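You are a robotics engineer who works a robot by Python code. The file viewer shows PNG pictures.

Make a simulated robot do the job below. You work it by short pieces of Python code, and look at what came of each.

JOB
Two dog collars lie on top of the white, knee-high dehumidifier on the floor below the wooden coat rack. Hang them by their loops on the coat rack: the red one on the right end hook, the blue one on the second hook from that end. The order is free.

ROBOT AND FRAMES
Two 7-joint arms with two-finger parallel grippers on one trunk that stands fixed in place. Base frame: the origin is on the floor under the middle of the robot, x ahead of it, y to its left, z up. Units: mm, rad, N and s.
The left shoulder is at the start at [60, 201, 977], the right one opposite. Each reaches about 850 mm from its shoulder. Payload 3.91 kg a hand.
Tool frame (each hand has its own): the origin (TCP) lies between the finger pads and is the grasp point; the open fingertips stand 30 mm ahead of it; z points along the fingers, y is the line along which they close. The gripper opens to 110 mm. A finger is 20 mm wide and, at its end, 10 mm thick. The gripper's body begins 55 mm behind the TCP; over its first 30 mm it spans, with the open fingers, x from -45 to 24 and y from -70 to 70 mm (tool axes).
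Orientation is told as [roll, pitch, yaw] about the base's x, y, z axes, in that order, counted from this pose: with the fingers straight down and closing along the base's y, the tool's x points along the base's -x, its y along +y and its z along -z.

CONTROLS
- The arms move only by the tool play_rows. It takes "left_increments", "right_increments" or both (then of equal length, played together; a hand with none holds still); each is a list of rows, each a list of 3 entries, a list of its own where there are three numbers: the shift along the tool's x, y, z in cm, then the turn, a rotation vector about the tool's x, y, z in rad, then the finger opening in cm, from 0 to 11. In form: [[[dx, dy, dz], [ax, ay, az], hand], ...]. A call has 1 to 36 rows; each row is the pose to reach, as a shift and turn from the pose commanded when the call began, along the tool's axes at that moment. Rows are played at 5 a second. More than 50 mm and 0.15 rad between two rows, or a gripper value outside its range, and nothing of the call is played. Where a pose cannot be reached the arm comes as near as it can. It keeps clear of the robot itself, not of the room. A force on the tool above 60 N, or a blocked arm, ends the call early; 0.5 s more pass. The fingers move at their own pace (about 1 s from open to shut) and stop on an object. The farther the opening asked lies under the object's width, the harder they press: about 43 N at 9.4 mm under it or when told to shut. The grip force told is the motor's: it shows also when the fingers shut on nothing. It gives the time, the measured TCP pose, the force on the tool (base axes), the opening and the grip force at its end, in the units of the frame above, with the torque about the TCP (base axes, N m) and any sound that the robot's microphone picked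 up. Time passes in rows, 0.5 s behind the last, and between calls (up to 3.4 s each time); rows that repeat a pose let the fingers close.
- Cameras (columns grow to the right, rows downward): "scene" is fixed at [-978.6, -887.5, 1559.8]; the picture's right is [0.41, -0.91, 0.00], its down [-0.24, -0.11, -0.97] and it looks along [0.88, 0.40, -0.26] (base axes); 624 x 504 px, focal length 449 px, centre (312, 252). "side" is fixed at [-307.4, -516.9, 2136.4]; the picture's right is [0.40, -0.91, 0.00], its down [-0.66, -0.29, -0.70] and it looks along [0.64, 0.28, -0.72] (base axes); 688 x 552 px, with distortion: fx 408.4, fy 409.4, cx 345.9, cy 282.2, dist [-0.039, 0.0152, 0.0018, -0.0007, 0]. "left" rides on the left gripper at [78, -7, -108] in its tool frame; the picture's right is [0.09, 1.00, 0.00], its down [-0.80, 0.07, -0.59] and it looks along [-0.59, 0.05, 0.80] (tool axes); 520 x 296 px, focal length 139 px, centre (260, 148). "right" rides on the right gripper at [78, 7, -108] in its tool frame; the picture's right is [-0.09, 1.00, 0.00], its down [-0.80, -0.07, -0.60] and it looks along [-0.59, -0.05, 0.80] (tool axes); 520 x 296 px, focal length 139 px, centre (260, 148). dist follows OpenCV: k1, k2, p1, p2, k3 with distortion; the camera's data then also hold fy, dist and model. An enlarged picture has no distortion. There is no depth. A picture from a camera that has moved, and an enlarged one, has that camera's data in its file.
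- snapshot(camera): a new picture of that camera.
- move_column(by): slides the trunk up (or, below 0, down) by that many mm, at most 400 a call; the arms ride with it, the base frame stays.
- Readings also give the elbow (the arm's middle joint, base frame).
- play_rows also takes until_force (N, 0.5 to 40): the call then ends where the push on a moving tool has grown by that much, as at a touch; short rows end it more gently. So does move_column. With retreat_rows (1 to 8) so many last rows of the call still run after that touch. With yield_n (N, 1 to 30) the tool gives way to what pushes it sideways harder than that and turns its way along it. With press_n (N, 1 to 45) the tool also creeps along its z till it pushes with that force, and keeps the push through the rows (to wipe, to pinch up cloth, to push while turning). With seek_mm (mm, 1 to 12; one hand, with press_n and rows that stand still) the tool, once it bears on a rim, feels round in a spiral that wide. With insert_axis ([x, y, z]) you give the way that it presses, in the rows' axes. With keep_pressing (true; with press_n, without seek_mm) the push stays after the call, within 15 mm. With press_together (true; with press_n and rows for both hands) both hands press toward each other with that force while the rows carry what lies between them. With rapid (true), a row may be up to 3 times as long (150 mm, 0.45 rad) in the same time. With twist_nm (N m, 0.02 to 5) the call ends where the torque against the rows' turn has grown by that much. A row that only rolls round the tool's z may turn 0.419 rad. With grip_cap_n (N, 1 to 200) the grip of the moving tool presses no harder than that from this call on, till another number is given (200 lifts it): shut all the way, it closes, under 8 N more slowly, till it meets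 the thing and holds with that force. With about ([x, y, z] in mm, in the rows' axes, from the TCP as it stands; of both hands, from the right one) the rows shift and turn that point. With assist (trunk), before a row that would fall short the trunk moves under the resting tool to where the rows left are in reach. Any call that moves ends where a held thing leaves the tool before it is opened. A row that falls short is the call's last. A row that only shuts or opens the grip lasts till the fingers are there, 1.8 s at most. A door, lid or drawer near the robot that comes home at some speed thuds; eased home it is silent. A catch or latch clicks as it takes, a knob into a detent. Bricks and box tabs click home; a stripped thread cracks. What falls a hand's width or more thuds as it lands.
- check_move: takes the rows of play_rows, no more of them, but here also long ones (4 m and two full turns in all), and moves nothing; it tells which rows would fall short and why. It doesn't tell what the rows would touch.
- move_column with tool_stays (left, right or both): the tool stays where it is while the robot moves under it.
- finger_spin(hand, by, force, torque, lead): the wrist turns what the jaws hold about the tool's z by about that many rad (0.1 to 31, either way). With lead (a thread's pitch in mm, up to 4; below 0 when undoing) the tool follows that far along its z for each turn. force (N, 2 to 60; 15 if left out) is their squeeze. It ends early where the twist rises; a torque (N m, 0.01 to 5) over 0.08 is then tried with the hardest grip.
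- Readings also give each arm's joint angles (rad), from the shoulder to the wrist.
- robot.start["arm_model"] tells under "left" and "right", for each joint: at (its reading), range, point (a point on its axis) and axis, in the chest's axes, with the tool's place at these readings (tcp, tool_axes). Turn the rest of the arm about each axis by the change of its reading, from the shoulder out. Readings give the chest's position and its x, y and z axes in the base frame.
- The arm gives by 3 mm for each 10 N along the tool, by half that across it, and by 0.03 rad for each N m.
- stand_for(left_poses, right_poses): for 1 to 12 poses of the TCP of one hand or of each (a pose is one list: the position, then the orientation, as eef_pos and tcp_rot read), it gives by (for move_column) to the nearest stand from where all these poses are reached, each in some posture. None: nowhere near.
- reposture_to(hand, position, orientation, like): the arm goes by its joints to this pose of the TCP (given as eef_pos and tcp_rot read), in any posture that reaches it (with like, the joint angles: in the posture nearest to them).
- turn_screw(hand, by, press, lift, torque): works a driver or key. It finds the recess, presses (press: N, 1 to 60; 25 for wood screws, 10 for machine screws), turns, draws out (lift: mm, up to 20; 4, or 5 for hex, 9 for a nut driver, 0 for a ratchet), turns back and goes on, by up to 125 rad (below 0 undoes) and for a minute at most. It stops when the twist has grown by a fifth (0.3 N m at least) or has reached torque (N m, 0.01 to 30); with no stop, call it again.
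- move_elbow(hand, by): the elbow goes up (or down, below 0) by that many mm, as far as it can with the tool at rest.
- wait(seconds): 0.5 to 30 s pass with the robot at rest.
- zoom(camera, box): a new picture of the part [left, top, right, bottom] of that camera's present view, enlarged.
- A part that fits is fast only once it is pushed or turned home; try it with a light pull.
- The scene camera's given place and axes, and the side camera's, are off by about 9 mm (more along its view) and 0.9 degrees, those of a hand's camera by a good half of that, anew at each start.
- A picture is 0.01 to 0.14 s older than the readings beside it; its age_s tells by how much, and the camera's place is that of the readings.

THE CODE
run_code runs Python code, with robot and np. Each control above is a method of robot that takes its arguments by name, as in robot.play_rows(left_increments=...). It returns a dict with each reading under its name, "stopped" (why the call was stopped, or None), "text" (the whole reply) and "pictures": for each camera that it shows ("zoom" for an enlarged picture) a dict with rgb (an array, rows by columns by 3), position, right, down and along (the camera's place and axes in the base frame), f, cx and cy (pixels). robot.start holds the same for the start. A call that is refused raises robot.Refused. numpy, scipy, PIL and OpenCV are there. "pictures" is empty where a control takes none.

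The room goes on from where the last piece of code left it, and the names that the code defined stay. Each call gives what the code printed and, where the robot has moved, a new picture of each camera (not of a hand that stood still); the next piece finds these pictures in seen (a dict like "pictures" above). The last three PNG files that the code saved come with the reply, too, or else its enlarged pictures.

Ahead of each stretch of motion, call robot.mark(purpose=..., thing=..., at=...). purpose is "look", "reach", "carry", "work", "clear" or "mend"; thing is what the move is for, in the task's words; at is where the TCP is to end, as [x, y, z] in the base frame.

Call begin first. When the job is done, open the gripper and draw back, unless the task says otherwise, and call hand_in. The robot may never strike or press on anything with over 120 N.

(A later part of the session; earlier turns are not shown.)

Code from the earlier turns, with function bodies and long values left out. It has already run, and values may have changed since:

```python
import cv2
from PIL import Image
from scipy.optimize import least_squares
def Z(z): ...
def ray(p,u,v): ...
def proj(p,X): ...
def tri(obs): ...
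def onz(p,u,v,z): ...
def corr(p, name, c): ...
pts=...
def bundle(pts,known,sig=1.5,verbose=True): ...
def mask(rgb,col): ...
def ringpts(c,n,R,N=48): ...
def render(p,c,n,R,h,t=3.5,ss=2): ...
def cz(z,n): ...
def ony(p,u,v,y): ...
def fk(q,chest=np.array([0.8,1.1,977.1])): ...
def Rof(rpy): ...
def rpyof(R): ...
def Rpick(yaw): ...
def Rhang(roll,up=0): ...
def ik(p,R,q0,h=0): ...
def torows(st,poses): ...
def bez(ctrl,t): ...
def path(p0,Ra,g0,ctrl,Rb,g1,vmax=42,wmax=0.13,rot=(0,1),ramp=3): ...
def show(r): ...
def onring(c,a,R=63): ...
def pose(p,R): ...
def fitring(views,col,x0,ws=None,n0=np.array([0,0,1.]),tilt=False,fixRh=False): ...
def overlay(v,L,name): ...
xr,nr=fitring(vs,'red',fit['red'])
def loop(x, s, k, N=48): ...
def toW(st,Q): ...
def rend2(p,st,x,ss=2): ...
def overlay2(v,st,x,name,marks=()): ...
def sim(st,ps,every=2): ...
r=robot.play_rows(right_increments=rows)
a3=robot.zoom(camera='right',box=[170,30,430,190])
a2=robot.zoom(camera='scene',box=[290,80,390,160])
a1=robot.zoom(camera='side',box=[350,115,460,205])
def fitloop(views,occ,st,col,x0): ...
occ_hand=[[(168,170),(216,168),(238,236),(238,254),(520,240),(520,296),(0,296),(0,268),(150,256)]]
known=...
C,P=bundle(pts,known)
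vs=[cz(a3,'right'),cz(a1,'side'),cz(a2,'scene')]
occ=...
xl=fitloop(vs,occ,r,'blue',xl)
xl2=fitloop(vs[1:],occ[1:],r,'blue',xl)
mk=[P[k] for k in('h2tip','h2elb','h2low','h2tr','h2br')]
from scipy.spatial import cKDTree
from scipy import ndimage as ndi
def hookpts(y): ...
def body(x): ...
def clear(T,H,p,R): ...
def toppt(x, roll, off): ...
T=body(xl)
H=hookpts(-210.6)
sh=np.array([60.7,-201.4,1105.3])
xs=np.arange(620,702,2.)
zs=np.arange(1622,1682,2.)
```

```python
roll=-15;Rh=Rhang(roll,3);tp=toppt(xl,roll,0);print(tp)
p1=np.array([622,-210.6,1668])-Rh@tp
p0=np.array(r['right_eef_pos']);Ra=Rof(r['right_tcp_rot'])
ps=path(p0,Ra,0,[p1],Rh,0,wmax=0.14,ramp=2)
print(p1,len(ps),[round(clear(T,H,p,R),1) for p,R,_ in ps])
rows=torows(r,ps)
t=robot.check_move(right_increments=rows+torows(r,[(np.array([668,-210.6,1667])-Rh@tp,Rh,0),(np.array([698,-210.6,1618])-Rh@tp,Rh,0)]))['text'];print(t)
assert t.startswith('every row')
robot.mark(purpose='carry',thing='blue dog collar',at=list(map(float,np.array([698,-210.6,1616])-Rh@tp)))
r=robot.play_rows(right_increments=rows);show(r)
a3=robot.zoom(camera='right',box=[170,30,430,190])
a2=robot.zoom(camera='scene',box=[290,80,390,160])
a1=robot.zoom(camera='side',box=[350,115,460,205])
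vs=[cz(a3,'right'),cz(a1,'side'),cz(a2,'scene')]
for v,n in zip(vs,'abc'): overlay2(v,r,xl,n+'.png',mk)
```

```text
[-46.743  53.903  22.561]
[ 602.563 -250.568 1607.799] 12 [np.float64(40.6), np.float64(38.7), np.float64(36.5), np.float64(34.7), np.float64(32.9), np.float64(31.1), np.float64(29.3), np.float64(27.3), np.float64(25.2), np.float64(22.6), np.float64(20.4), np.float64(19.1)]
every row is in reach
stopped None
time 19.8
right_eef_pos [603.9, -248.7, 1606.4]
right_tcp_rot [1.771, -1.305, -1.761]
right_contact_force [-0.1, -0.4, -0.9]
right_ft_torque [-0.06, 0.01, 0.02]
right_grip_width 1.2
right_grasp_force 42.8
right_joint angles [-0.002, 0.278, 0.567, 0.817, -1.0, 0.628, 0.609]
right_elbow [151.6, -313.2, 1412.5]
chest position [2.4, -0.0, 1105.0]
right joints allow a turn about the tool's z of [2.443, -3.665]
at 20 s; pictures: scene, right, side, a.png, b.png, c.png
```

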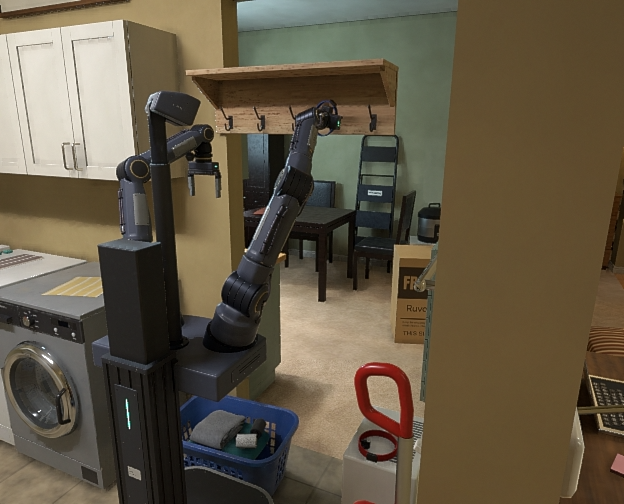

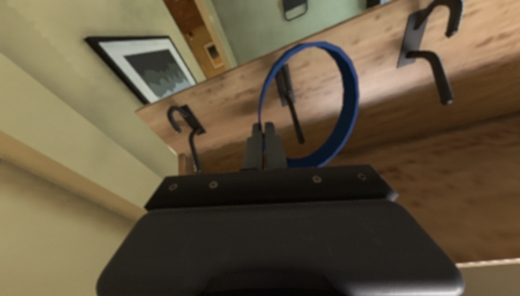

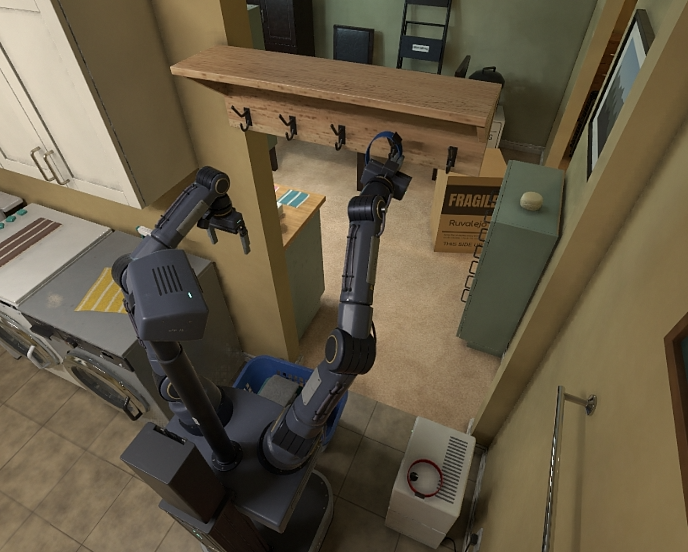

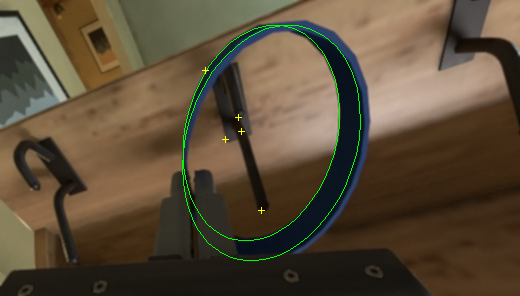

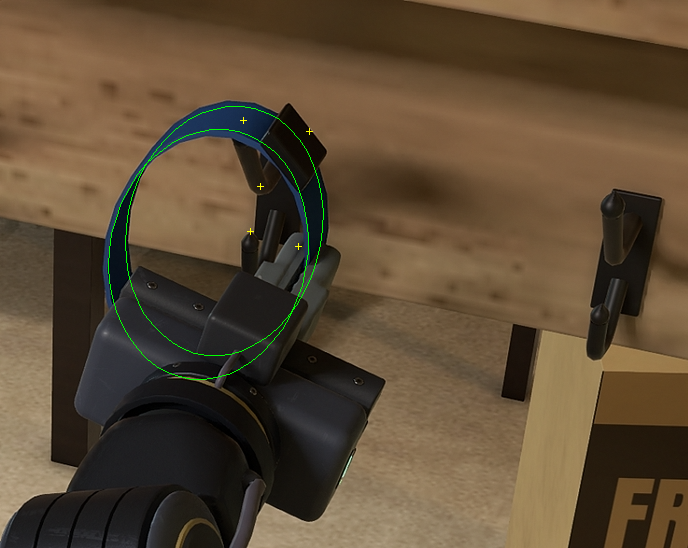

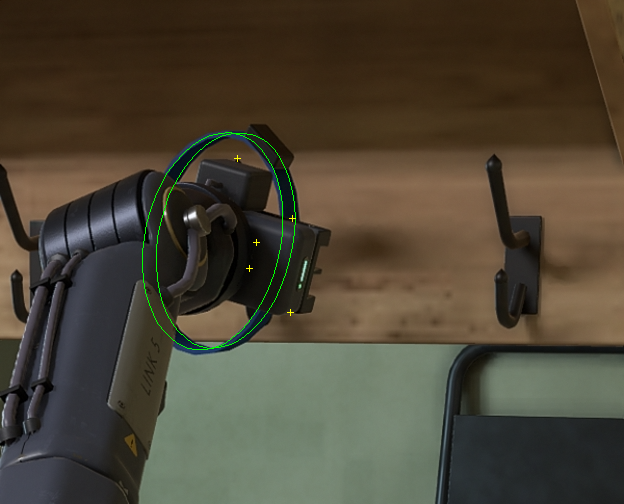

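```python
def over(st,tp,y,Rf):
    p0=np.array(st['right_eef_pos']);Ra=Rof(st['right_tcp_rot'])
    c=[np.array([x,y,z])-Rf@tp for x,z in((668,1680),(697,1672),(696,1625))]
    return path(p0,Ra,0,c,Rf,0,vmax=16,rot=(0.45,1),ramp=2)
Rf=Rhang(roll,0)
ps=over(r,tp,-210.6,Rf)
print([((p+R@tp).round()[[0,2]].tolist(),round(float(clear(T,H,p,R)),1)) for p,R,_ in ps])
rows=torows(r,ps);t=robot.check_move(right_increments=rows)['text'];print(t)
assert t.startswith('every row') and min(clear(T,H,p,R) for p,R,_ in ps)>5
r=robot.play_rows(right_increments=rows);show(r)
assert r['stopped'] is None and np.linalg.norm(r['right_contact_force'])<4
p0=np.array(r['right_eef_pos']);Ra=Rof(r['right_tcp_rot'])
dz=(p0+Ra@tp)[2]-1613;print(dz)
r=robot.play_rows(right_increments=torows(r,[(p0-[0,0,dz*k/5],Ra,0) for k in range(1,6)]),until_force=2.5);show(r)
a3=robot.zoom(camera='right',box=[170,30,430,190])
a2=robot.zoom(camera='scene',box=[290,90,390,170])
a1=robot.zoom(camera='side',box=[350,115,460,205])
print(toW(r,tp))
```

```text
[([628.0, 1668.0], 15.4), ([637.0, 1671.0], 14.2), ([652.0, 1673.0], 9.9), ([666.0, 1672.0], 3.6), ([680.0, 1666.0], 9.7), ([690.0, 1654.0], 16.1), ([695.0, 1640.0], 14.7), ([696.0, 1630.0], 9.8), ([696.0, 1625.0], 6.9)]
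every row is in reach
Traceback (most recent call last):
  File "code22", line 10, in <module>
    assert t.startswith('every row') and min(clear(T,H,p,R) for p,R,_ in ps)>5
           ^^^^^^^^^^^^^^^^^^^^^^^^^^^^^^^^^^^^^^^^^^^^^^^^^^^^^^^^^^^^^^^^^^^
AssertionError
at 20 s; pictures: scene, side
```

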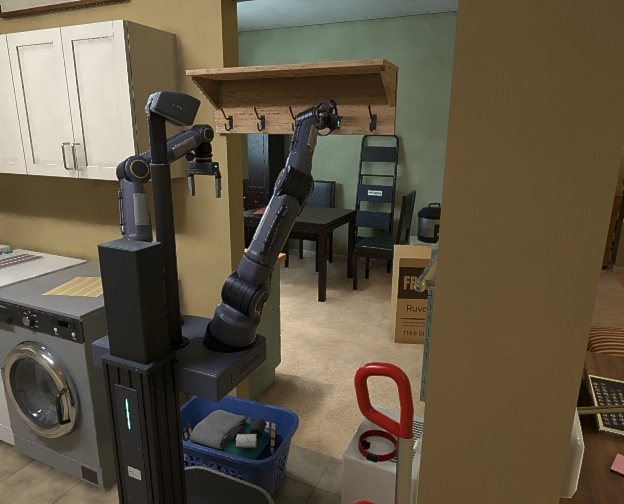

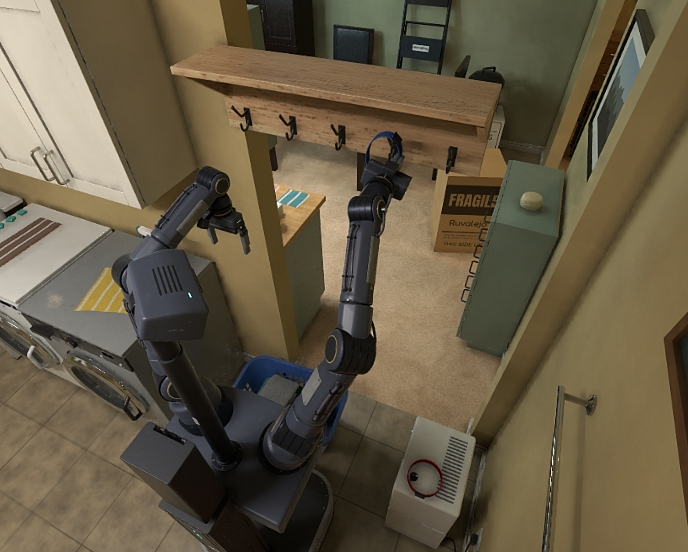

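```python
def over(st,tp,y,Rf):
    p0=np.array(st['right_eef_pos']);Ra=Rof(st['right_tcp_rot'])
    c=[np.array([x,y,z])-Rf@tp for x,z in((665,1671),(696,1657),(696,1625))]
    return path(p0,Ra,0,c,Rf,0,vmax=14,rot=(0.3,1),ramp=2)
ps=over(r,tp,-210.6,Rf)
print([((p+R@tp).round()[[0,2]].tolist(),round(float(clear(T,H,p,R)),1)) for p,R,_ in ps])
rows=torows(r,ps);t=robot.check_move(right_increments=rows)['text'];print(t)
assert t.startswith('every row') and min(clear(T,H,p,R) for p,R,_ in ps)>5
r=robot.play_rows(right_increments=rows);show(r)
assert r['stopped'] is None and np.linalg.norm(r['right_contact_force'])<4
p0=np.array(r['right_eef_pos']);Ra=Rof(r['right_tcp_rot'])
dz=(p0+Ra@tp)[2]-1613;print(dz)
r=robot.play_rows(right_increments=torows(r,[(p0-[0,0,dz*k/5],Ra,0) for k in range(1,6)]),until_force=2.5);show(r)
a3=robot.zoom(camera='right',box=[170,30,430,190])
a2=robot.zoom(camera='scene',box=[290,90,390,170])
a1=robot.zoom(camera='side',box=[350,115,460,205])
print(toW(r,tp))
```

```text
[([628.0, 1667.0], 14.9), ([636.0, 1668.0], 11.5), ([650.0, 1667.0], 10.4), ([663.0, 1664.0], 7.8), ([676.0, 1659.0], 11.1), ([687.0, 1650.0], 14.8), ([694.0, 1638.0], 13.0), ([696.0, 1629.0], 9.3), ([696.0, 1625.0], 6.9)]
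every row is in reach
stopped None
time 22.0
right_eef_pos [672.1, -253.7, 1566.2]
right_tcp_rot [1.58, -1.305, -1.585]
right_contact_force [0.1, -0.1, -0.2]
right_ft_torque [-0.03, 0.01, 0.0]
right_grip_width 1.2
right_grasp_force 42.9
right_joint angles [-0.028, 0.461, 0.545, 0.66, -0.998, 0.62, 0.546]
right_elbow [211.5, -300.3, 1392.0]
chest position [2.5, -0.0, 1105.0]
right joints allow a turn about the tool's z of [2.618, -3.491]
12.514492583697574
stopped stopped in row 5 (right hand): the force on the tool changed by as much as was asked; the commanded pose now lies on the row's line, as far along as the tool got
time 23.6
right_eef_pos [672.1, -252.0, 1558.8]
right_tcp_rot [1.572, -1.306, -1.576]
right_contact_force [0.8, 0.0, -0.5]
right_ft_torque [0.03, 0.03, -0.03]
right_grip_width 1.2
right_grasp_force 42.7
right_joint angles [0.009, 0.45, 0.585, 0.714, -1.049, 0.6, 0.597]
right_elbow [208.6, -305.7, 1389.8]
chest position [2.2, 0.2, 1106.1]
right joints allow a turn about the tool's z of [2.618, -3.665]
stopped in row 5 (right hand) the force on the tool changed by as much as was asked; the commanded pose now lies on the row's line, as far along as the tool got
[ 694.803 -212.3   1618.028]
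at 24 s; pictures: scene, right, side, 079_zoom.png, 080_zoom.png, 081_zoom.png
```

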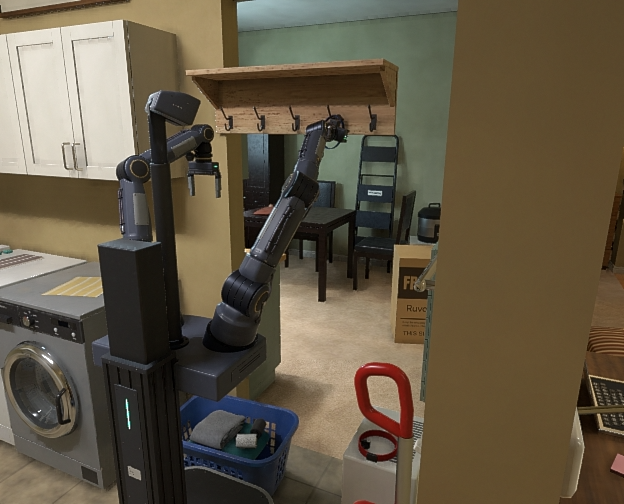

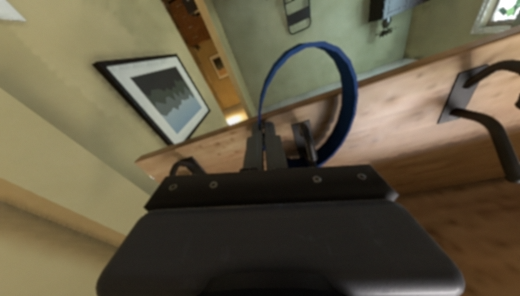

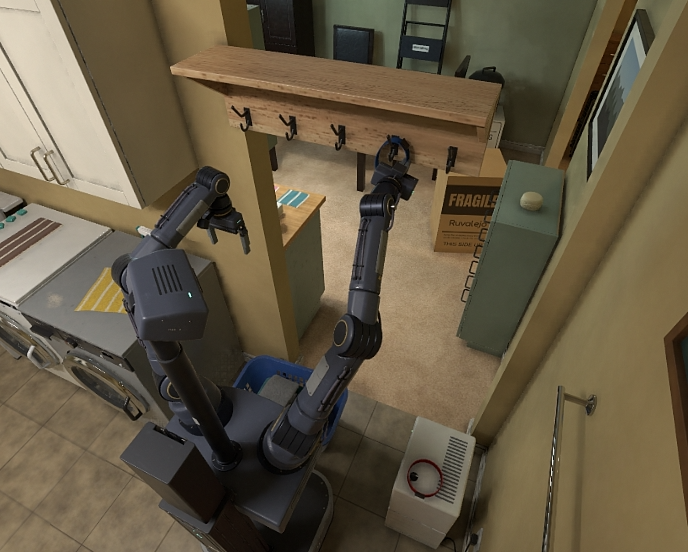

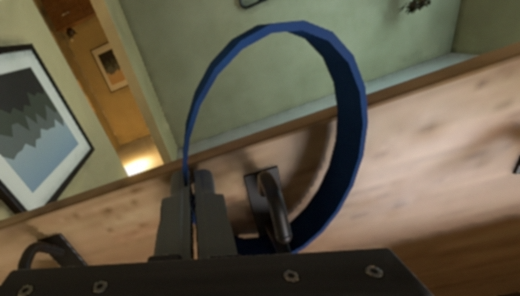

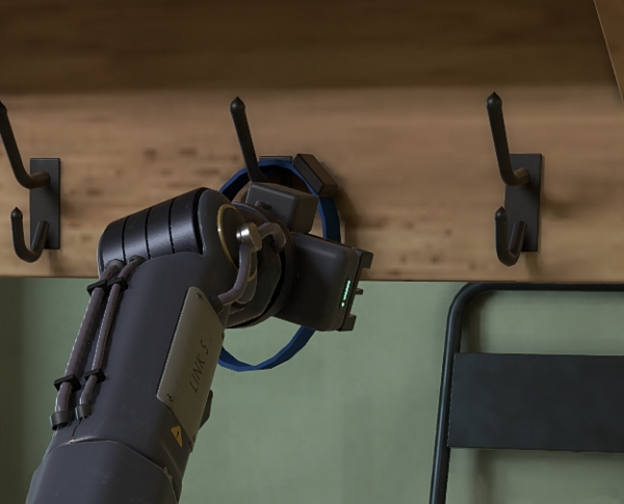

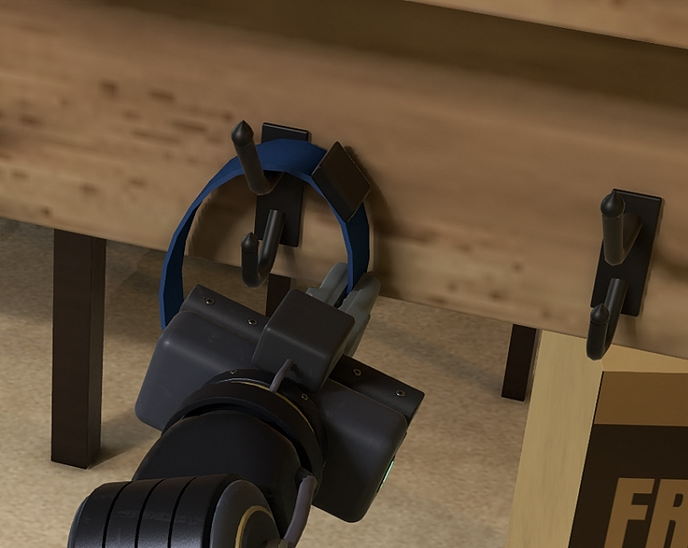

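```python
p0=np.array(r['right_eef_pos'])
robot.mark(purpose='clear',thing='blue dog collar',at=list(map(float,p0-[90,0,0])))
r=robot.play_rows(right_increments=[[[0,0,0],[0,0,0],2.6]]);show(r)
a3=robot.zoom(camera='right',box=[170,30,430,190])
a1=robot.zoom(camera='side',box=[350,115,460,205])
a5=robot.zoom(camera='side',box=[395,452,455,504])
```

```text
stopped None
time 24.3
right_eef_pos [672.0, -251.9, 1559.0]
right_tcp_rot [1.568, -1.306, -1.57]
right_contact_force [-0.4, 0.0, -1.3]
right_ft_torque [0.0, 0.02, 0.01]
right_grip_width 26.4
right_grasp_force 0.1
right_joint angles [0.009, 0.45, 0.585, 0.712, -1.049, 0.604, 0.595]
right_elbow [208.6, -305.7, 1389.8]
chest position [2.2, 0.2, 1106.1]
left_mean force [-0.04, -0.02, -0.11]
right_mean force [-0.04, 0.32, -0.08]
right joints allow a turn about the tool's z of [2.618, -3.665]
at 24 s; pictures: scene, right, side, 084_zoom.png, 085_zoom.png, 086_zoom.png
```

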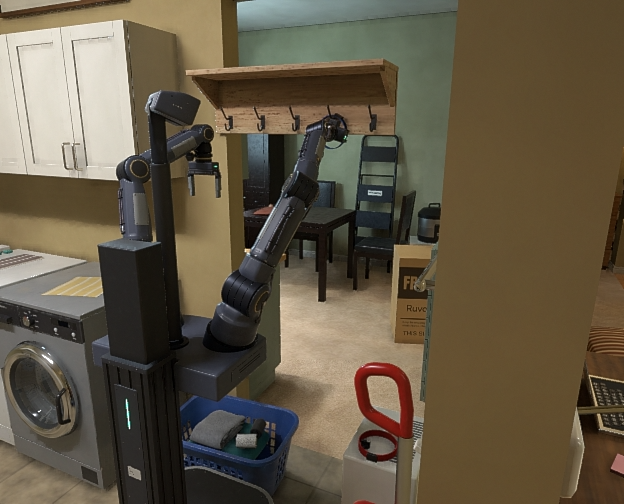

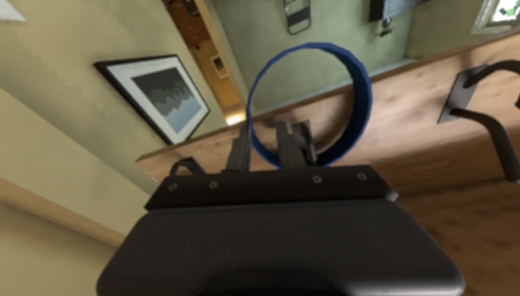

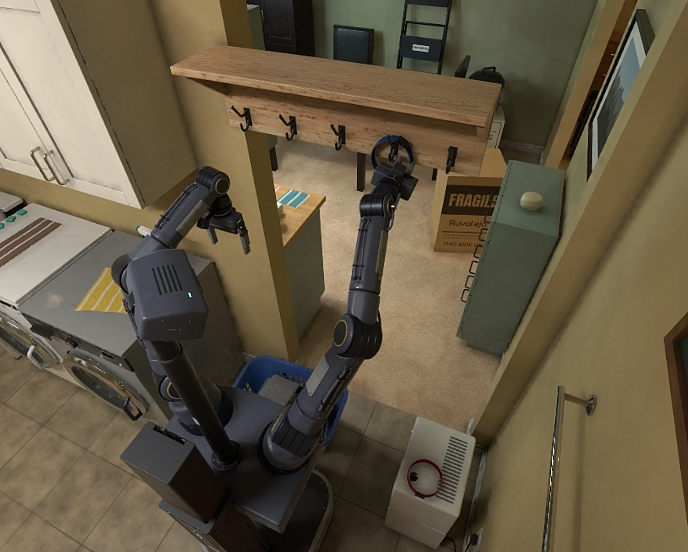

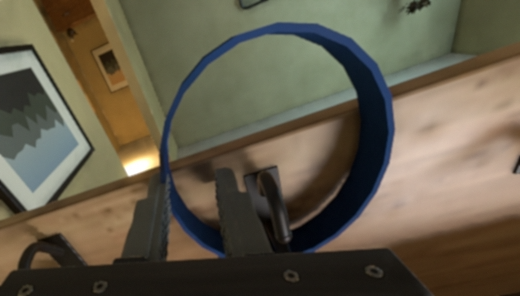

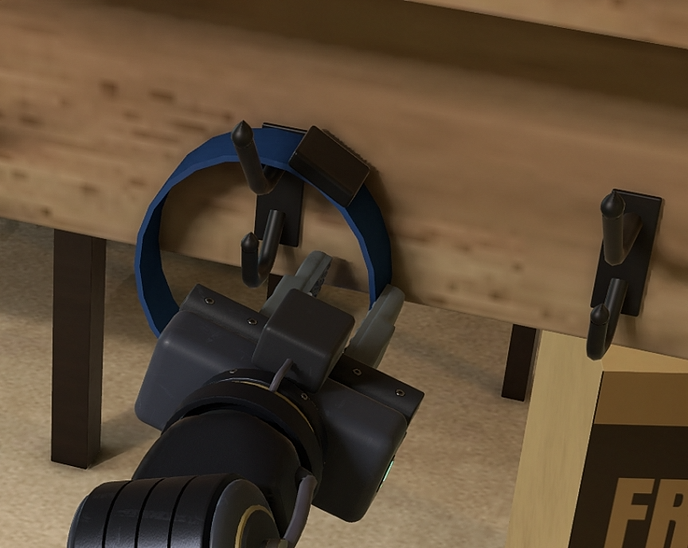

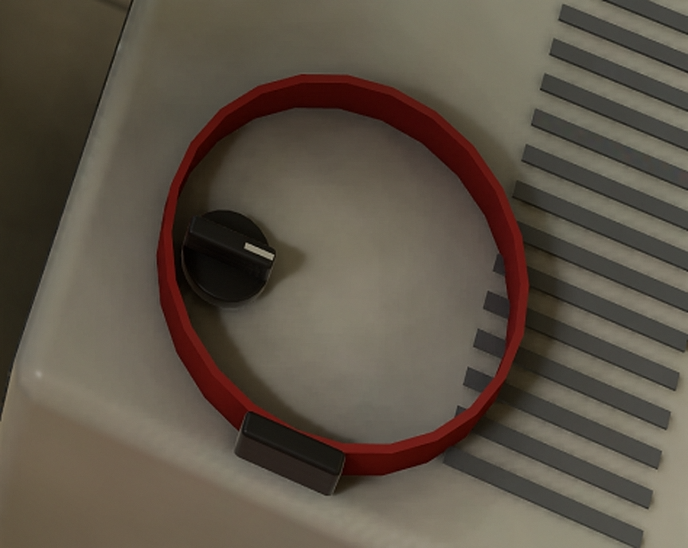

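```python
p0=np.array(r['right_eef_pos']);Ra=Rof(r['right_tcp_rot'])
ps=[(p0+d,Ra,4) for d in([0,-4,0],[-2,-9,0],[-9,-12,0],[-25,-14,0],[-48,-15,-2],[-68,-17,-6],[-80,-19,-11])]
robot.mark(purpose='clear',thing='blue dog collar',at=list(map(float,ps[-1][0])))
r=robot.play_rows(right_increments=torows(r,ps));show(r)
a1=robot.zoom(camera='side',box=[350,115,460,205])
gr=onring([291,-557.5],28)
p0=np.array(r['right_eef_pos']);Ra=Rof(r['right_tcp_rot'])
pa=path(p0,Ra,4,[p0+[-30,-30,-120],[640,-440,1080],gr+[20,0,260],gr+[0,0,62]],Rpick(-62),3.4,rot=(0,.88))
sim(r,pa)
print(robot.check_move(right_increments=torows(r,pa+[(gr,Rpick(-62),3.4)]))['text'])
```

```text
stopped None
time 26.1
right_eef_pos [590.2, -273.0, 1549.3]
right_tcp_rot [1.571, -1.306, -1.574]
right_contact_force [-0.6, 0.5, 0.0]
right_ft_torque [0.05, -0.06, 0.01]
right_grip_width 40.4
right_grasp_force 0.1
right_joint angles [0.209, 0.14, 0.576, 1.11, -0.892, 0.475, 0.668]
right_elbow [110.3, -327.8, 1417.3]
chest position [2.0, 0.4, 1106.3]
right joints allow a turn about the tool's z of [2.443, -3.665]
[ 588. -276. 1539.] top [ 624. -179. 1566.] [ 0.23  0.13  0.57  1.14 -0.87  0.45  0.66] 0.0 [ 101. -325. 1418.]
[ 583. -290. 1490.] top [ 623. -196. 1516.] [ 0.3   0.06  0.52  1.31 -0.84  0.36  0.72] 0.0 [  80. -322. 1421.]
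[ 580. -317. 1411.] top [ 627. -226. 1437.] [ 0.37  0.03  0.45  1.49 -0.82  0.29  0.8 ] 0.0 [  68. -319. 1423.]
[ 574. -344. 1332.] top [ 630. -258. 1356.] [ 0.42  0.04  0.39  1.61 -0.81  0.27  0.85] 0.0 [  70. -321. 1422.]
[ 564. -372. 1254.] top [ 629. -291. 1274.] [ 0.48  0.08  0.35  1.69 -0.77  0.29  0.87] 0.0 [  82. -327. 1419.]
[ 549. -398. 1177.] top [ 623. -324. 1191.] [ 0.53  0.15  0.31  1.74 -0.73  0.34  0.86] 0.0 [ 101. -338. 1412.]
[ 529. -424. 1100.] top [ 610. -356. 1106.] [ 0.59  0.24  0.28  1.75 -0.69  0.39  0.85] 0.0 [ 125. -355. 1400.]
[ 504. -449. 1024.] top [ 590. -387. 1021.] [ 0.65  0.36  0.24  1.74 -0.66  0.44  0.83] 0.0 [ 153. -376. 1380.]
[ 474. -471.  949.] top [ 563. -415.  936.] [ 0.71  0.49  0.2   1.71 -0.64  0.49  0.82] 0.0 [ 180. -401. 1351.]
[ 441. -491.  875.] top [ 531. -439.  853.] [ 0.78  0.65  0.16  1.65 -0.63  0.52  0.8 ] 0.0 [ 204. -427. 1312.]
[ 407. -508.  801.] top [ 496. -459.  771.] [ 0.84  0.81  0.12  1.57 -0.63  0.53  0.78] 0.0 [ 223. -452. 1263.]
[ 374. -521.  726.] top [ 462. -474.  691.] [ 0.91  0.99  0.08  1.47 -0.65  0.5   0.76] 0.0 [ 233. -473. 1205.]
[ 352. -527.  657.] top [ 440. -480.  622.] [ 0.96  1.15  0.05  1.38 -0.68  0.4   0.73] 0.0 [ 236. -485. 1149.]
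[ 347. -528.  626.] top [ 435. -481.  591.] [ 0.98  1.24  0.04  1.31 -0.68  0.38  0.72] 0.0 [ 238. -487. 1120.]
n 27 max dq [0.04 0.09 0.04 0.1  0.02 0.06 0.04]
every row is in reach
at 26 s; pictures: scene, right, side, 089_zoom.png
```

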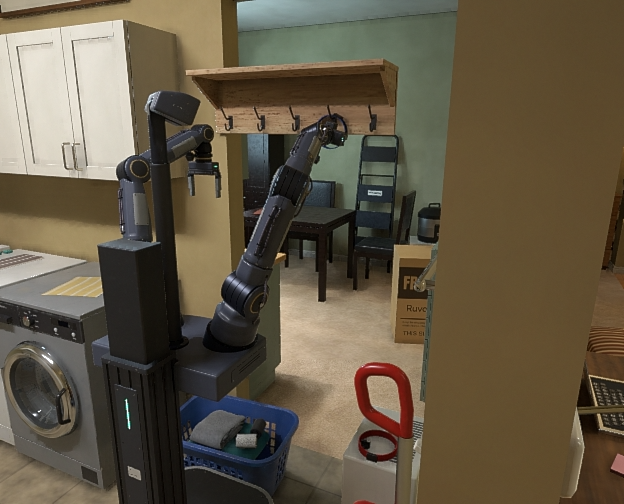

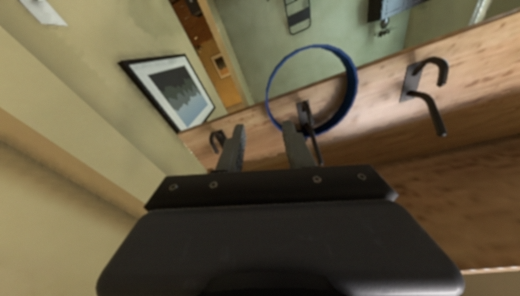

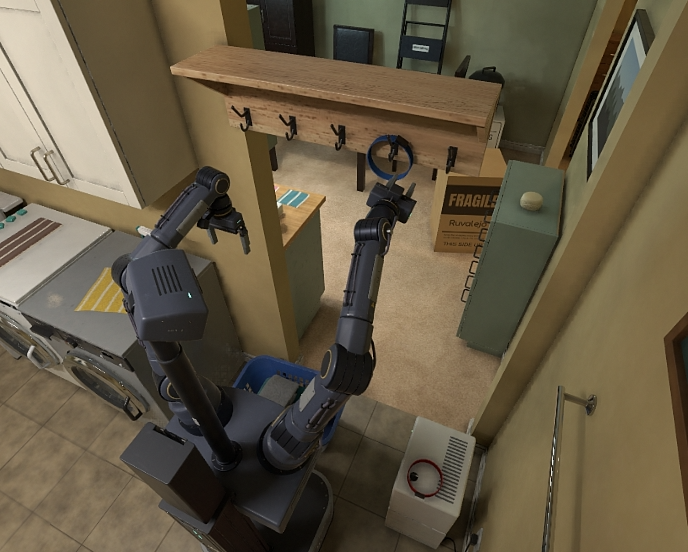

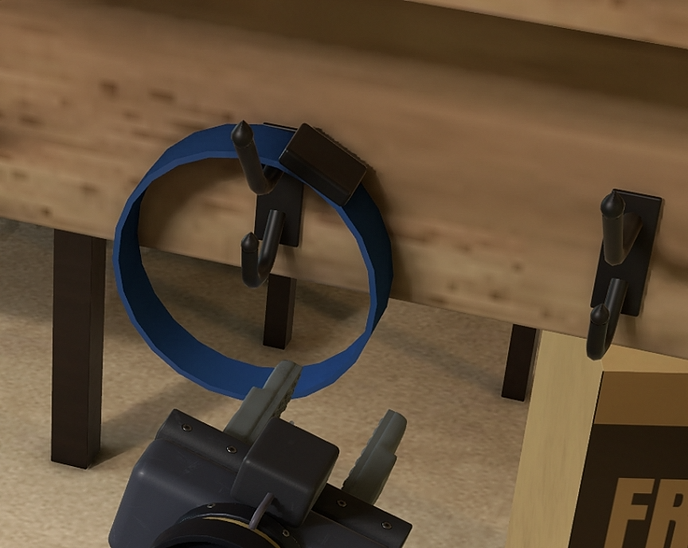

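```python
robot.mark(purpose='reach',thing='red dog collar',at=list(map(float,gr)))
r=robot.play_rows(right_increments=torows(r,pa));show(r)
a1=robot.zoom(camera='side',box=[380,400,490,510])
a2=robot.zoom(camera='scene',box=[330,365,440,475])
a3=robot.zoom(camera='right',box=[70,20,330,180])
vs=[cz(a1,'side'),cz(a3,'right'),cz(a2,'scene')]
for v,n in zip(vs,'abc'): overlay(v,[(xr,nr)],n+'.png')
```

```text
stopped None
time 32.5
right_eef_pos [346.8, -530.0, 624.5]
right_tcp_rot [-0.003, -0.004, -1.081]
right_contact_force [-1.3, -0.6, 0.9]
right_ft_torque [0.0, 0.01, 0.0]
right_grip_width 34.5
right_grasp_force 0.1
right_joint angles [0.972, 1.234, 0.035, 1.319, -0.691, 0.368, 0.738]
right_elbow [239.3, -485.0, 1121.6]
chest position [0.7, -1.1, 1106.3]
right joints allow a turn about the tool's z of [3.491, -4.014]
at 33 s; pictures: scene, right, side, a.png, b.png, c.png
```

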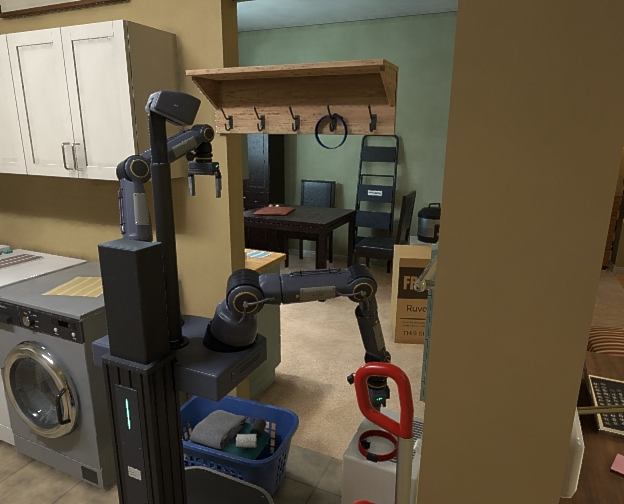

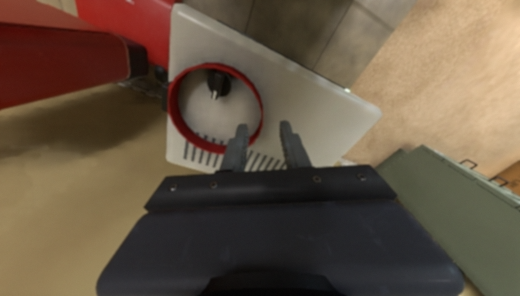

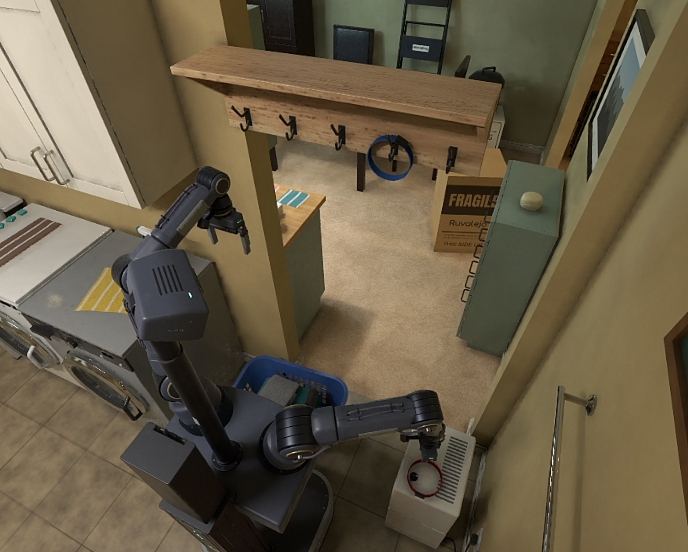

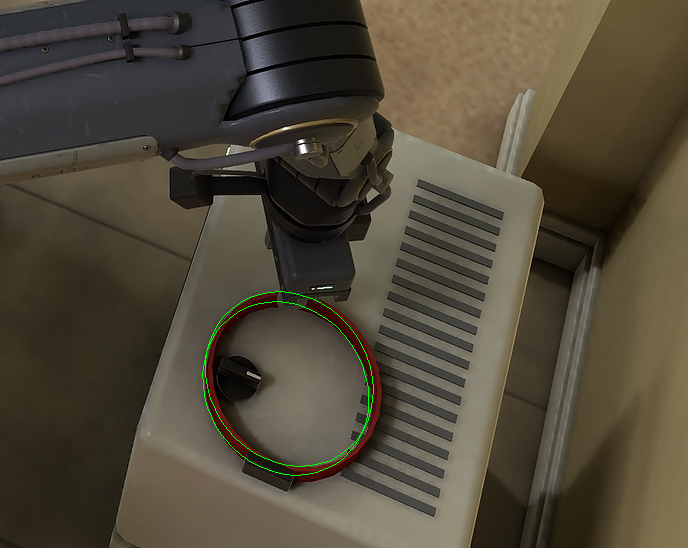

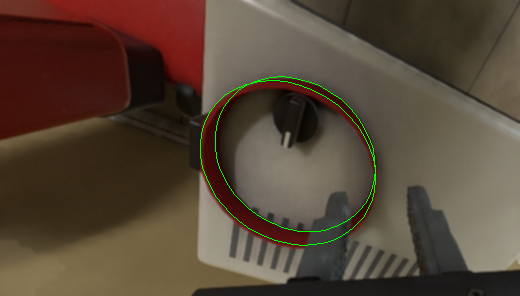

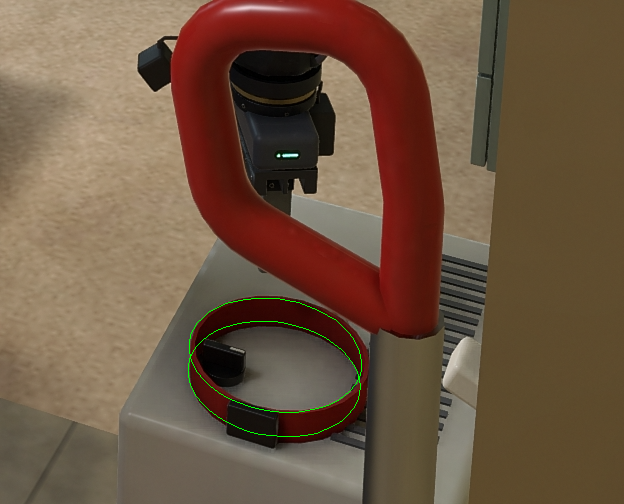

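```python
gr=onring([291,-559],28)
ps=path(r['right_eef_pos'],Rof(r['right_tcp_rot']),3.4,[gr],Rpick(-62),3.4,vmax=20,ramp=2)
robot.mark(purpose='reach',thing='red dog collar',at=list(map(float,gr)))
r=robot.play_rows(right_increments=torows(r,ps));show(r)
a3=robot.zoom(camera='right',box=[70,20,330,180]);v=cz(a3,'right')
overlay(v,[(xr,nr)],'a.png')
m=render(v,np.array([291,-559,540.5]),nr,63,20)>0.5
agree=(mask(v['rgb'],'red')&m).sum()/m.sum();print('agree',agree)
if r['stopped'] is None and agree>0.5 and np.linalg.norm(r['right_contact_force'])<4:
    r=robot.play_rows(right_increments=[[[0,0,0],[0,0,0],0]]);show(r)
    a3=robot.zoom(camera='right',box=[70,20,330,180]);overlay(cz(a3,'right'),[(xr,nr)],'b.png')
    a2=robot.zoom(camera='scene',box=[330,385,440,495]);Image.fromarray(Z(a2)['rgb']).save('c.png')
```

```text
stopped None
time 34.1
right_eef_pos [347.8, -528.1, 564.8]
right_tcp_rot [0.002, 0.006, -1.083]
right_contact_force [0.3, -0.3, -0.3]
right_ft_torque [0.02, -0.01, 0.02]
right_grip_width 34.5
right_grasp_force 0.0
right_joint angles [1.005, 1.414, 0.056, 1.127, -0.677, 0.384, 0.684]
right_elbow [239.6, -482.2, 1059.1]
chest position [0.7, -1.2, 1106.3]
right joints allow a turn about the tool's z of [3.491, -4.014]
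agree 0.834300638421358
stopped None
time 35.1
right_eef_pos [346.9, -525.0, 564.5]
right_tcp_rot [0.001, 0.004, -1.093]
right_contact_force [-2.4, 4.8, 1.3]
right_ft_torque [-0.07, -0.01, -0.31]
right_grip_width 2.2
right_grasp_force 43.1
right_joint angles [0.998, 1.412, 0.045, 1.138, -0.675, 0.374, 0.7]
right_elbow [241.9, -483.7, 1061.7]
chest position [0.5, -0.7, 1106.3]
left_mean force [-0.24, 0.17, -0.16]
right_mean force [-0.5, 1.77, 0.89]
right joints allow a turn about the tool's z of [3.491, -4.014]
at 35 s; pictures: scene, right, side, a.png, b.png, c.png
```

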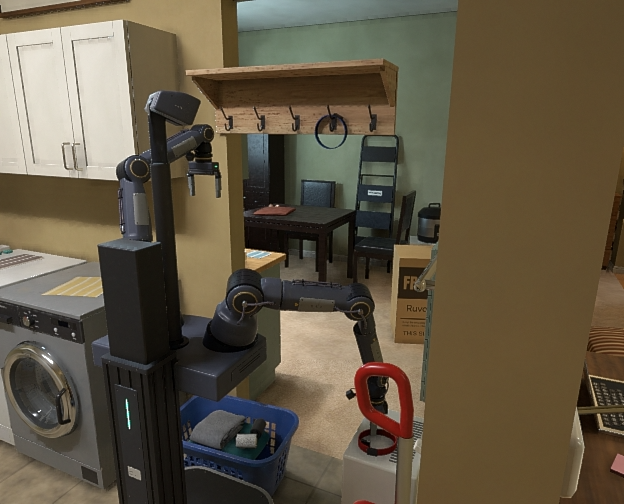

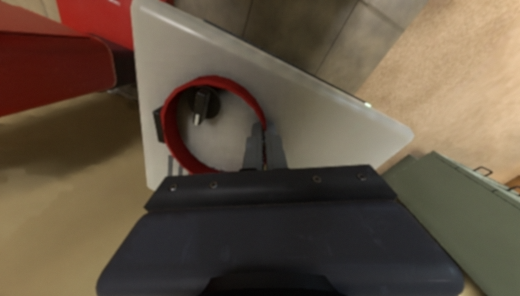

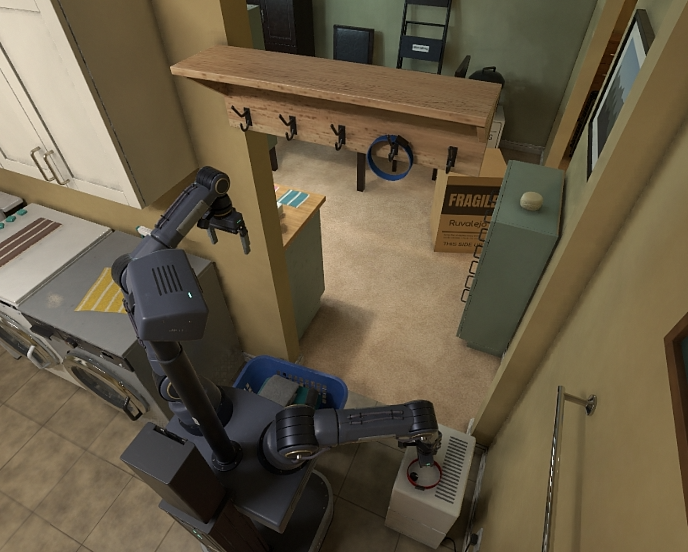

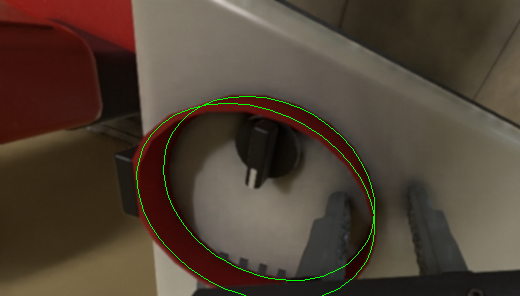

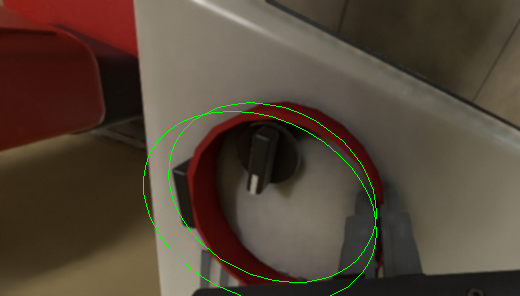

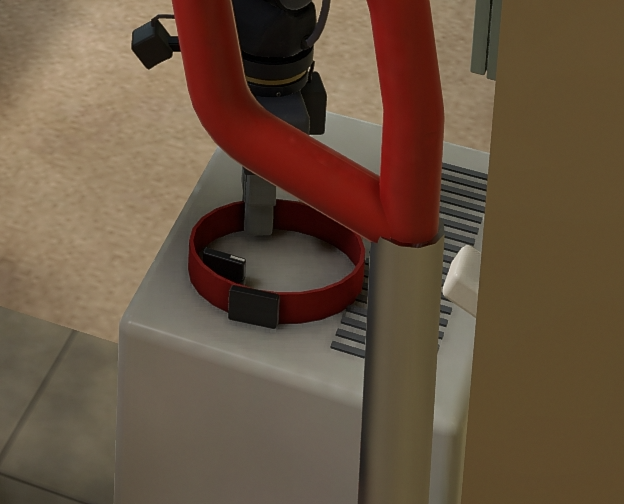

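```python
p0=np.array(r['right_eef_pos']);Ra=Rof(r['right_tcp_rot'])
lift=[(p0+d,Ra,0) for d in([-3,5,2],[-4,7,10],[-4,7,24],[-4,7,42])]
Rh=Rhang(8,4);p1=np.array([596,-331,1602.])
pl=lift[-1][0]
pc=path(pl,Ra,0,[pl+[10,0,260],[660,-440,1100],[545,-335,1540],p1],Rh,0,rot=(0.1,1.0),ramp=3)[1:]
ps=lift+pc
sim(r,ps,3)
H1=hookpts(-370.8);xg=np.array([0,-42,23,75,46,0,0,0,0.]);Tg=body(xg)
print('clearance',min(clear(Tg,H1,p,R) for p,R,_ in ps))
rows=torows(r,ps)
t=robot.check_move(right_increments=rows+torows(r,[(np.array([650,-331,1600.]),Rh,0),(np.array([674,-331,1552.]),Rhang(8,0),0)]))['text'];print(len(rows),t)
assert t.startswith('every row')
robot.mark(purpose='carry',thing='red dog collar',at=[673.,-331.,1552.])
r=robot.play_rows(right_increments=rows);show(r)
a3=robot.zoom(camera='right',box=[100,30,360,190])
a2=robot.zoom(camera='scene',box=[310,85,410,165])
a1=robot.zoom(camera='side',box=[380,120,490,210])
```

```text
[ 344. -520.  566.] top [ 433. -474.  532.] [ 0.99  1.4   0.03  1.16 -0.68  0.36  0.71] 0.0 [ 242. -481. 1064.]
[ 343. -518.  606.] top [ 432. -472.  572.] [ 0.97  1.28  0.02  1.3  -0.67  0.35  0.74] 0.0 [ 244. -484. 1105.]
[ 361. -514.  706.] top [ 450. -468.  671.] [ 0.91  1.02  0.04  1.49 -0.65  0.43  0.77] 0.0 [ 237. -474. 1194.]
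[ 403. -500.  819.] top [ 492. -450.  791.] [ 0.79  0.74  0.06  1.67 -0.67  0.43  0.81] 0.0 [ 219. -438. 1286.]
[ 451. -481.  929.] top [ 538. -423.  909.] [ 0.66  0.5   0.08  1.77 -0.73  0.41  0.85] 0.0 [ 186. -395. 1352.]
[ 495. -457. 1040.] top [ 577. -391. 1029.] [ 0.53  0.29  0.1   1.81 -0.82  0.37  0.88] 0.0 [ 143. -358. 1394.]
[ 531. -431. 1153.] top [ 604. -354. 1148.] [ 0.44  0.14  0.15  1.78 -0.92  0.33  0.87] 0.0 [ 103. -335. 1414.]
[ 557. -403. 1269.] top [ 619. -318. 1266.] [ 0.39  0.05  0.22  1.69 -0.92  0.27  0.74] 0.0 [  74. -322. 1422.]
[ 572. -376. 1386.] top [ 623. -283. 1381.] [ 0.36  0.01  0.29  1.51 -0.7   0.24  0.38] 0.0 [  63. -318. 1424.]
[ 580. -349. 1505.] top [ 621. -252. 1496.] [ 0.33  0.06  0.39  1.23 -0.45  0.32 -0.01] 0.0 [  77. -322. 1422.]
[ 591. -332. 1593.] top [ 627. -233. 1582.] [ 0.21  0.2   0.47  0.86 -0.49  0.5  -0.15] 0.0 [ 123. -327. 1413.]
[ 596. -331. 1602.] top [ 632. -232. 1591.] [ 0.19  0.23  0.48  0.8  -0.51  0.53 -0.17] 0.0 [ 134. -327. 1411.]
n 32 max dq [0.04 0.1  0.04 0.13 0.11 0.06 0.15]
clearance 30.842296426483404
32 every row is in reach
stopped None
time 42.7
right_eef_pos [592.6, -328.9, 1600.8]
right_tcp_rot [-2.022, -1.41, 2.031]
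right_contact_force [0.6, 0.3, 0.1]
right_ft_torque [0.05, 0.04, -0.05]
right_grip_width 1.3
right_grasp_force 43.1
right_joint angles [0.176, 0.204, 0.45, 0.82, -0.452, 0.525, -0.202]
right_elbow [127.5, -327.1, 1412.5]
chest position [2.8, -0.8, 1106.2]
right joints allow a turn about the tool's z of [3.316, -2.967]
at 43 s; pictures: scene, right, side, 105_zoom.png, 106_zoom.png, 107_zoom.png
```

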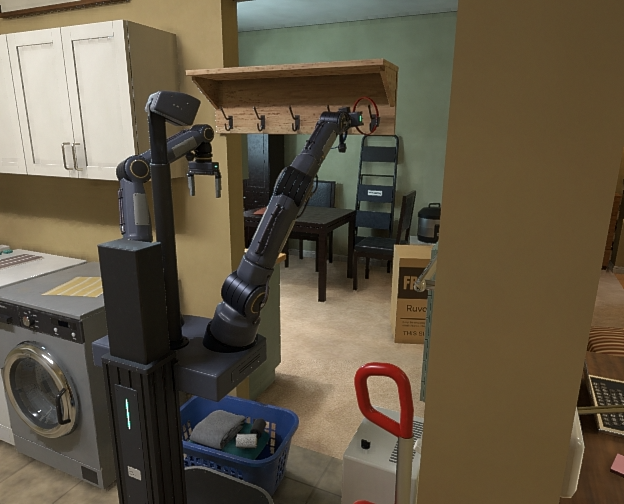

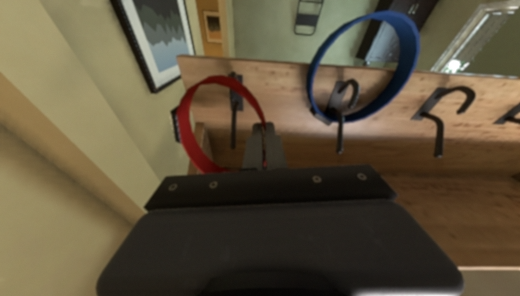

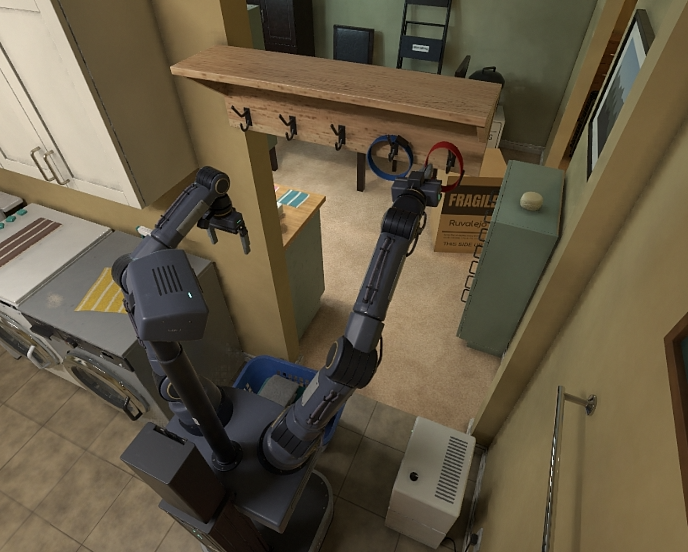

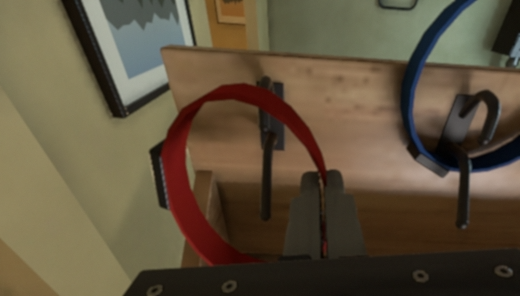

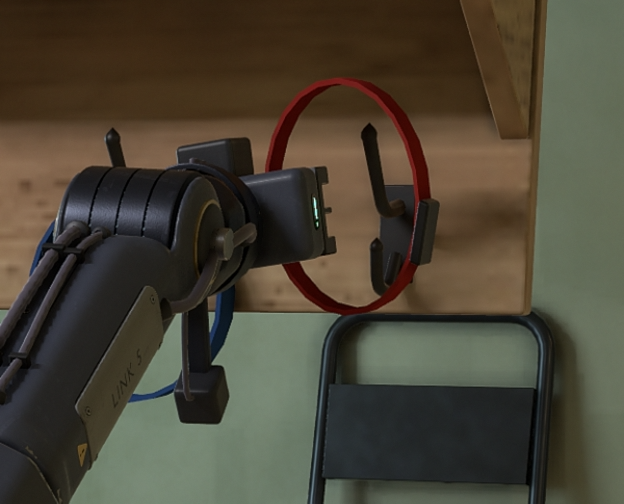

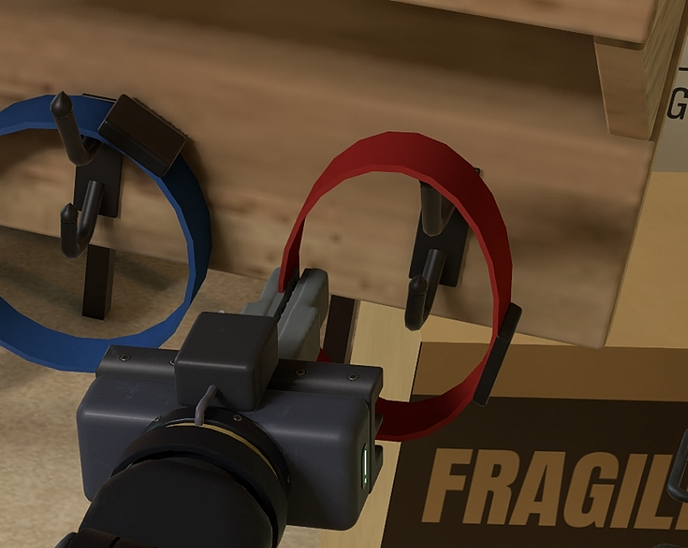

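```python
vs=[cz(a3,'right'),cz(a1,'side'),cz(a2,'scene')]
occ=[[[(298,168),(346,168),(368,254),(520,245),(520,296),(120,296),(136,268),(282,256)]],
[[(272,266),(330,266),(326,358),(385,366),(385,540),(70,540),(90,345),(240,305)],[(505,303),(524,308),(488,408),(470,400)]],
[[(170,136),(252,138),(254,172),(328,164),(338,254),(230,275)],[(420,198),(441,200),(432,266),(410,265)]]]
xq=fitloop(vs,occ,r,'red',[-9,-42,23,63,44,0,0,0,0])
mk=[P[k] for k in('h1tip','h1elb','h1low','h1tr','h1br')]
for v,n in zip(vs,'abc'): overlay2(v,r,xq,n+'.png',mk)
Tq=body(xq);Rf=Rhang(8,0)
for off in(-6,-3,0,3):
    tp=toppt(xq,8,off);ps=over(r,tp,-370.8,Rf)
    print(off,tp,toW(r,tp),ps[-1][0])
    print([((p+R@tp).round()[[0,2]].tolist(),round(float(clear(Tq,H1,p,R)),1)) for p,R,_ in ps])
```

```text
[ -5.841 -41.841  24.55   62.646  44.095  -0.837  -0.219   0.223  -0.083] 255.33305265537058
-6 [-63.54  -55.789  24.533] [ 612.767 -374.648 1673.271] [ 671.467 -324.397 1554.314]
[([617.0, 1673.0], 26.5), ([626.0, 1673.0], 20.3), ([638.0, 1671.0], 14.9), ([651.0, 1669.0], 11.7), ([664.0, 1665.0], 8.2), ([676.0, 1659.0], 11.6), ([687.0, 1650.0], 14.6), ([694.0, 1638.0], 12.8), ([696.0, 1629.0], 9.2), ([696.0, 1625.0], 6.9)]
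-3 [-64.768 -52.958  24.487] [ 612.623 -371.67  1674.073] [ 671.513 -327.371 1553.492]
[([617.0, 1674.0], 26.6), ([625.0, 1673.0], 20.5), ([638.0, 1672.0], 15.2), ([651.0, 1669.0], 11.9), ([664.0, 1665.0], 8.5), ([676.0, 1659.0], 11.6), ([687.0, 1650.0], 14.9), ([694.0, 1638.0], 13.0), ([696.0, 1629.0], 9.4), ([696.0, 1625.0], 7.0)]
0 [-65.71  -50.073  24.441] [ 612.499 -368.682 1674.583] [ 671.559 -330.359 1552.961]
[([617.0, 1674.0], 26.7), ([625.0, 1674.0], 20.6), ([638.0, 1672.0], 15.5), ([651.0, 1669.0], 12.2), ([664.0, 1665.0], 8.8), ([676.0, 1659.0], 11.6), ([687.0, 1650.0], 15.0), ([694.0, 1638.0], 13.2), ([696.0, 1629.0], 9.5), ([696.0, 1625.0], 7.1)]
3 [-66.36  -47.15   24.396] [ 612.397 -365.696 1674.801] [ 671.604 -333.344 1552.724]
[([617.0, 1675.0], 26.7), ([625.0, 1674.0], 20.9), ([638.0, 1672.0], 15.8), ([651.0, 1669.0], 12.5), ([664.0, 1665.0], 9.0), ([676.0, 1659.0], 11.6), ([687.0, 1650.0], 15.1), ([694.0, 1638.0], 13.2), ([696.0, 1629.0], 9.6), ([696.0, 1625.0], 7.1)]
at 43 s; pictures: a.png, b.png, c.png
```

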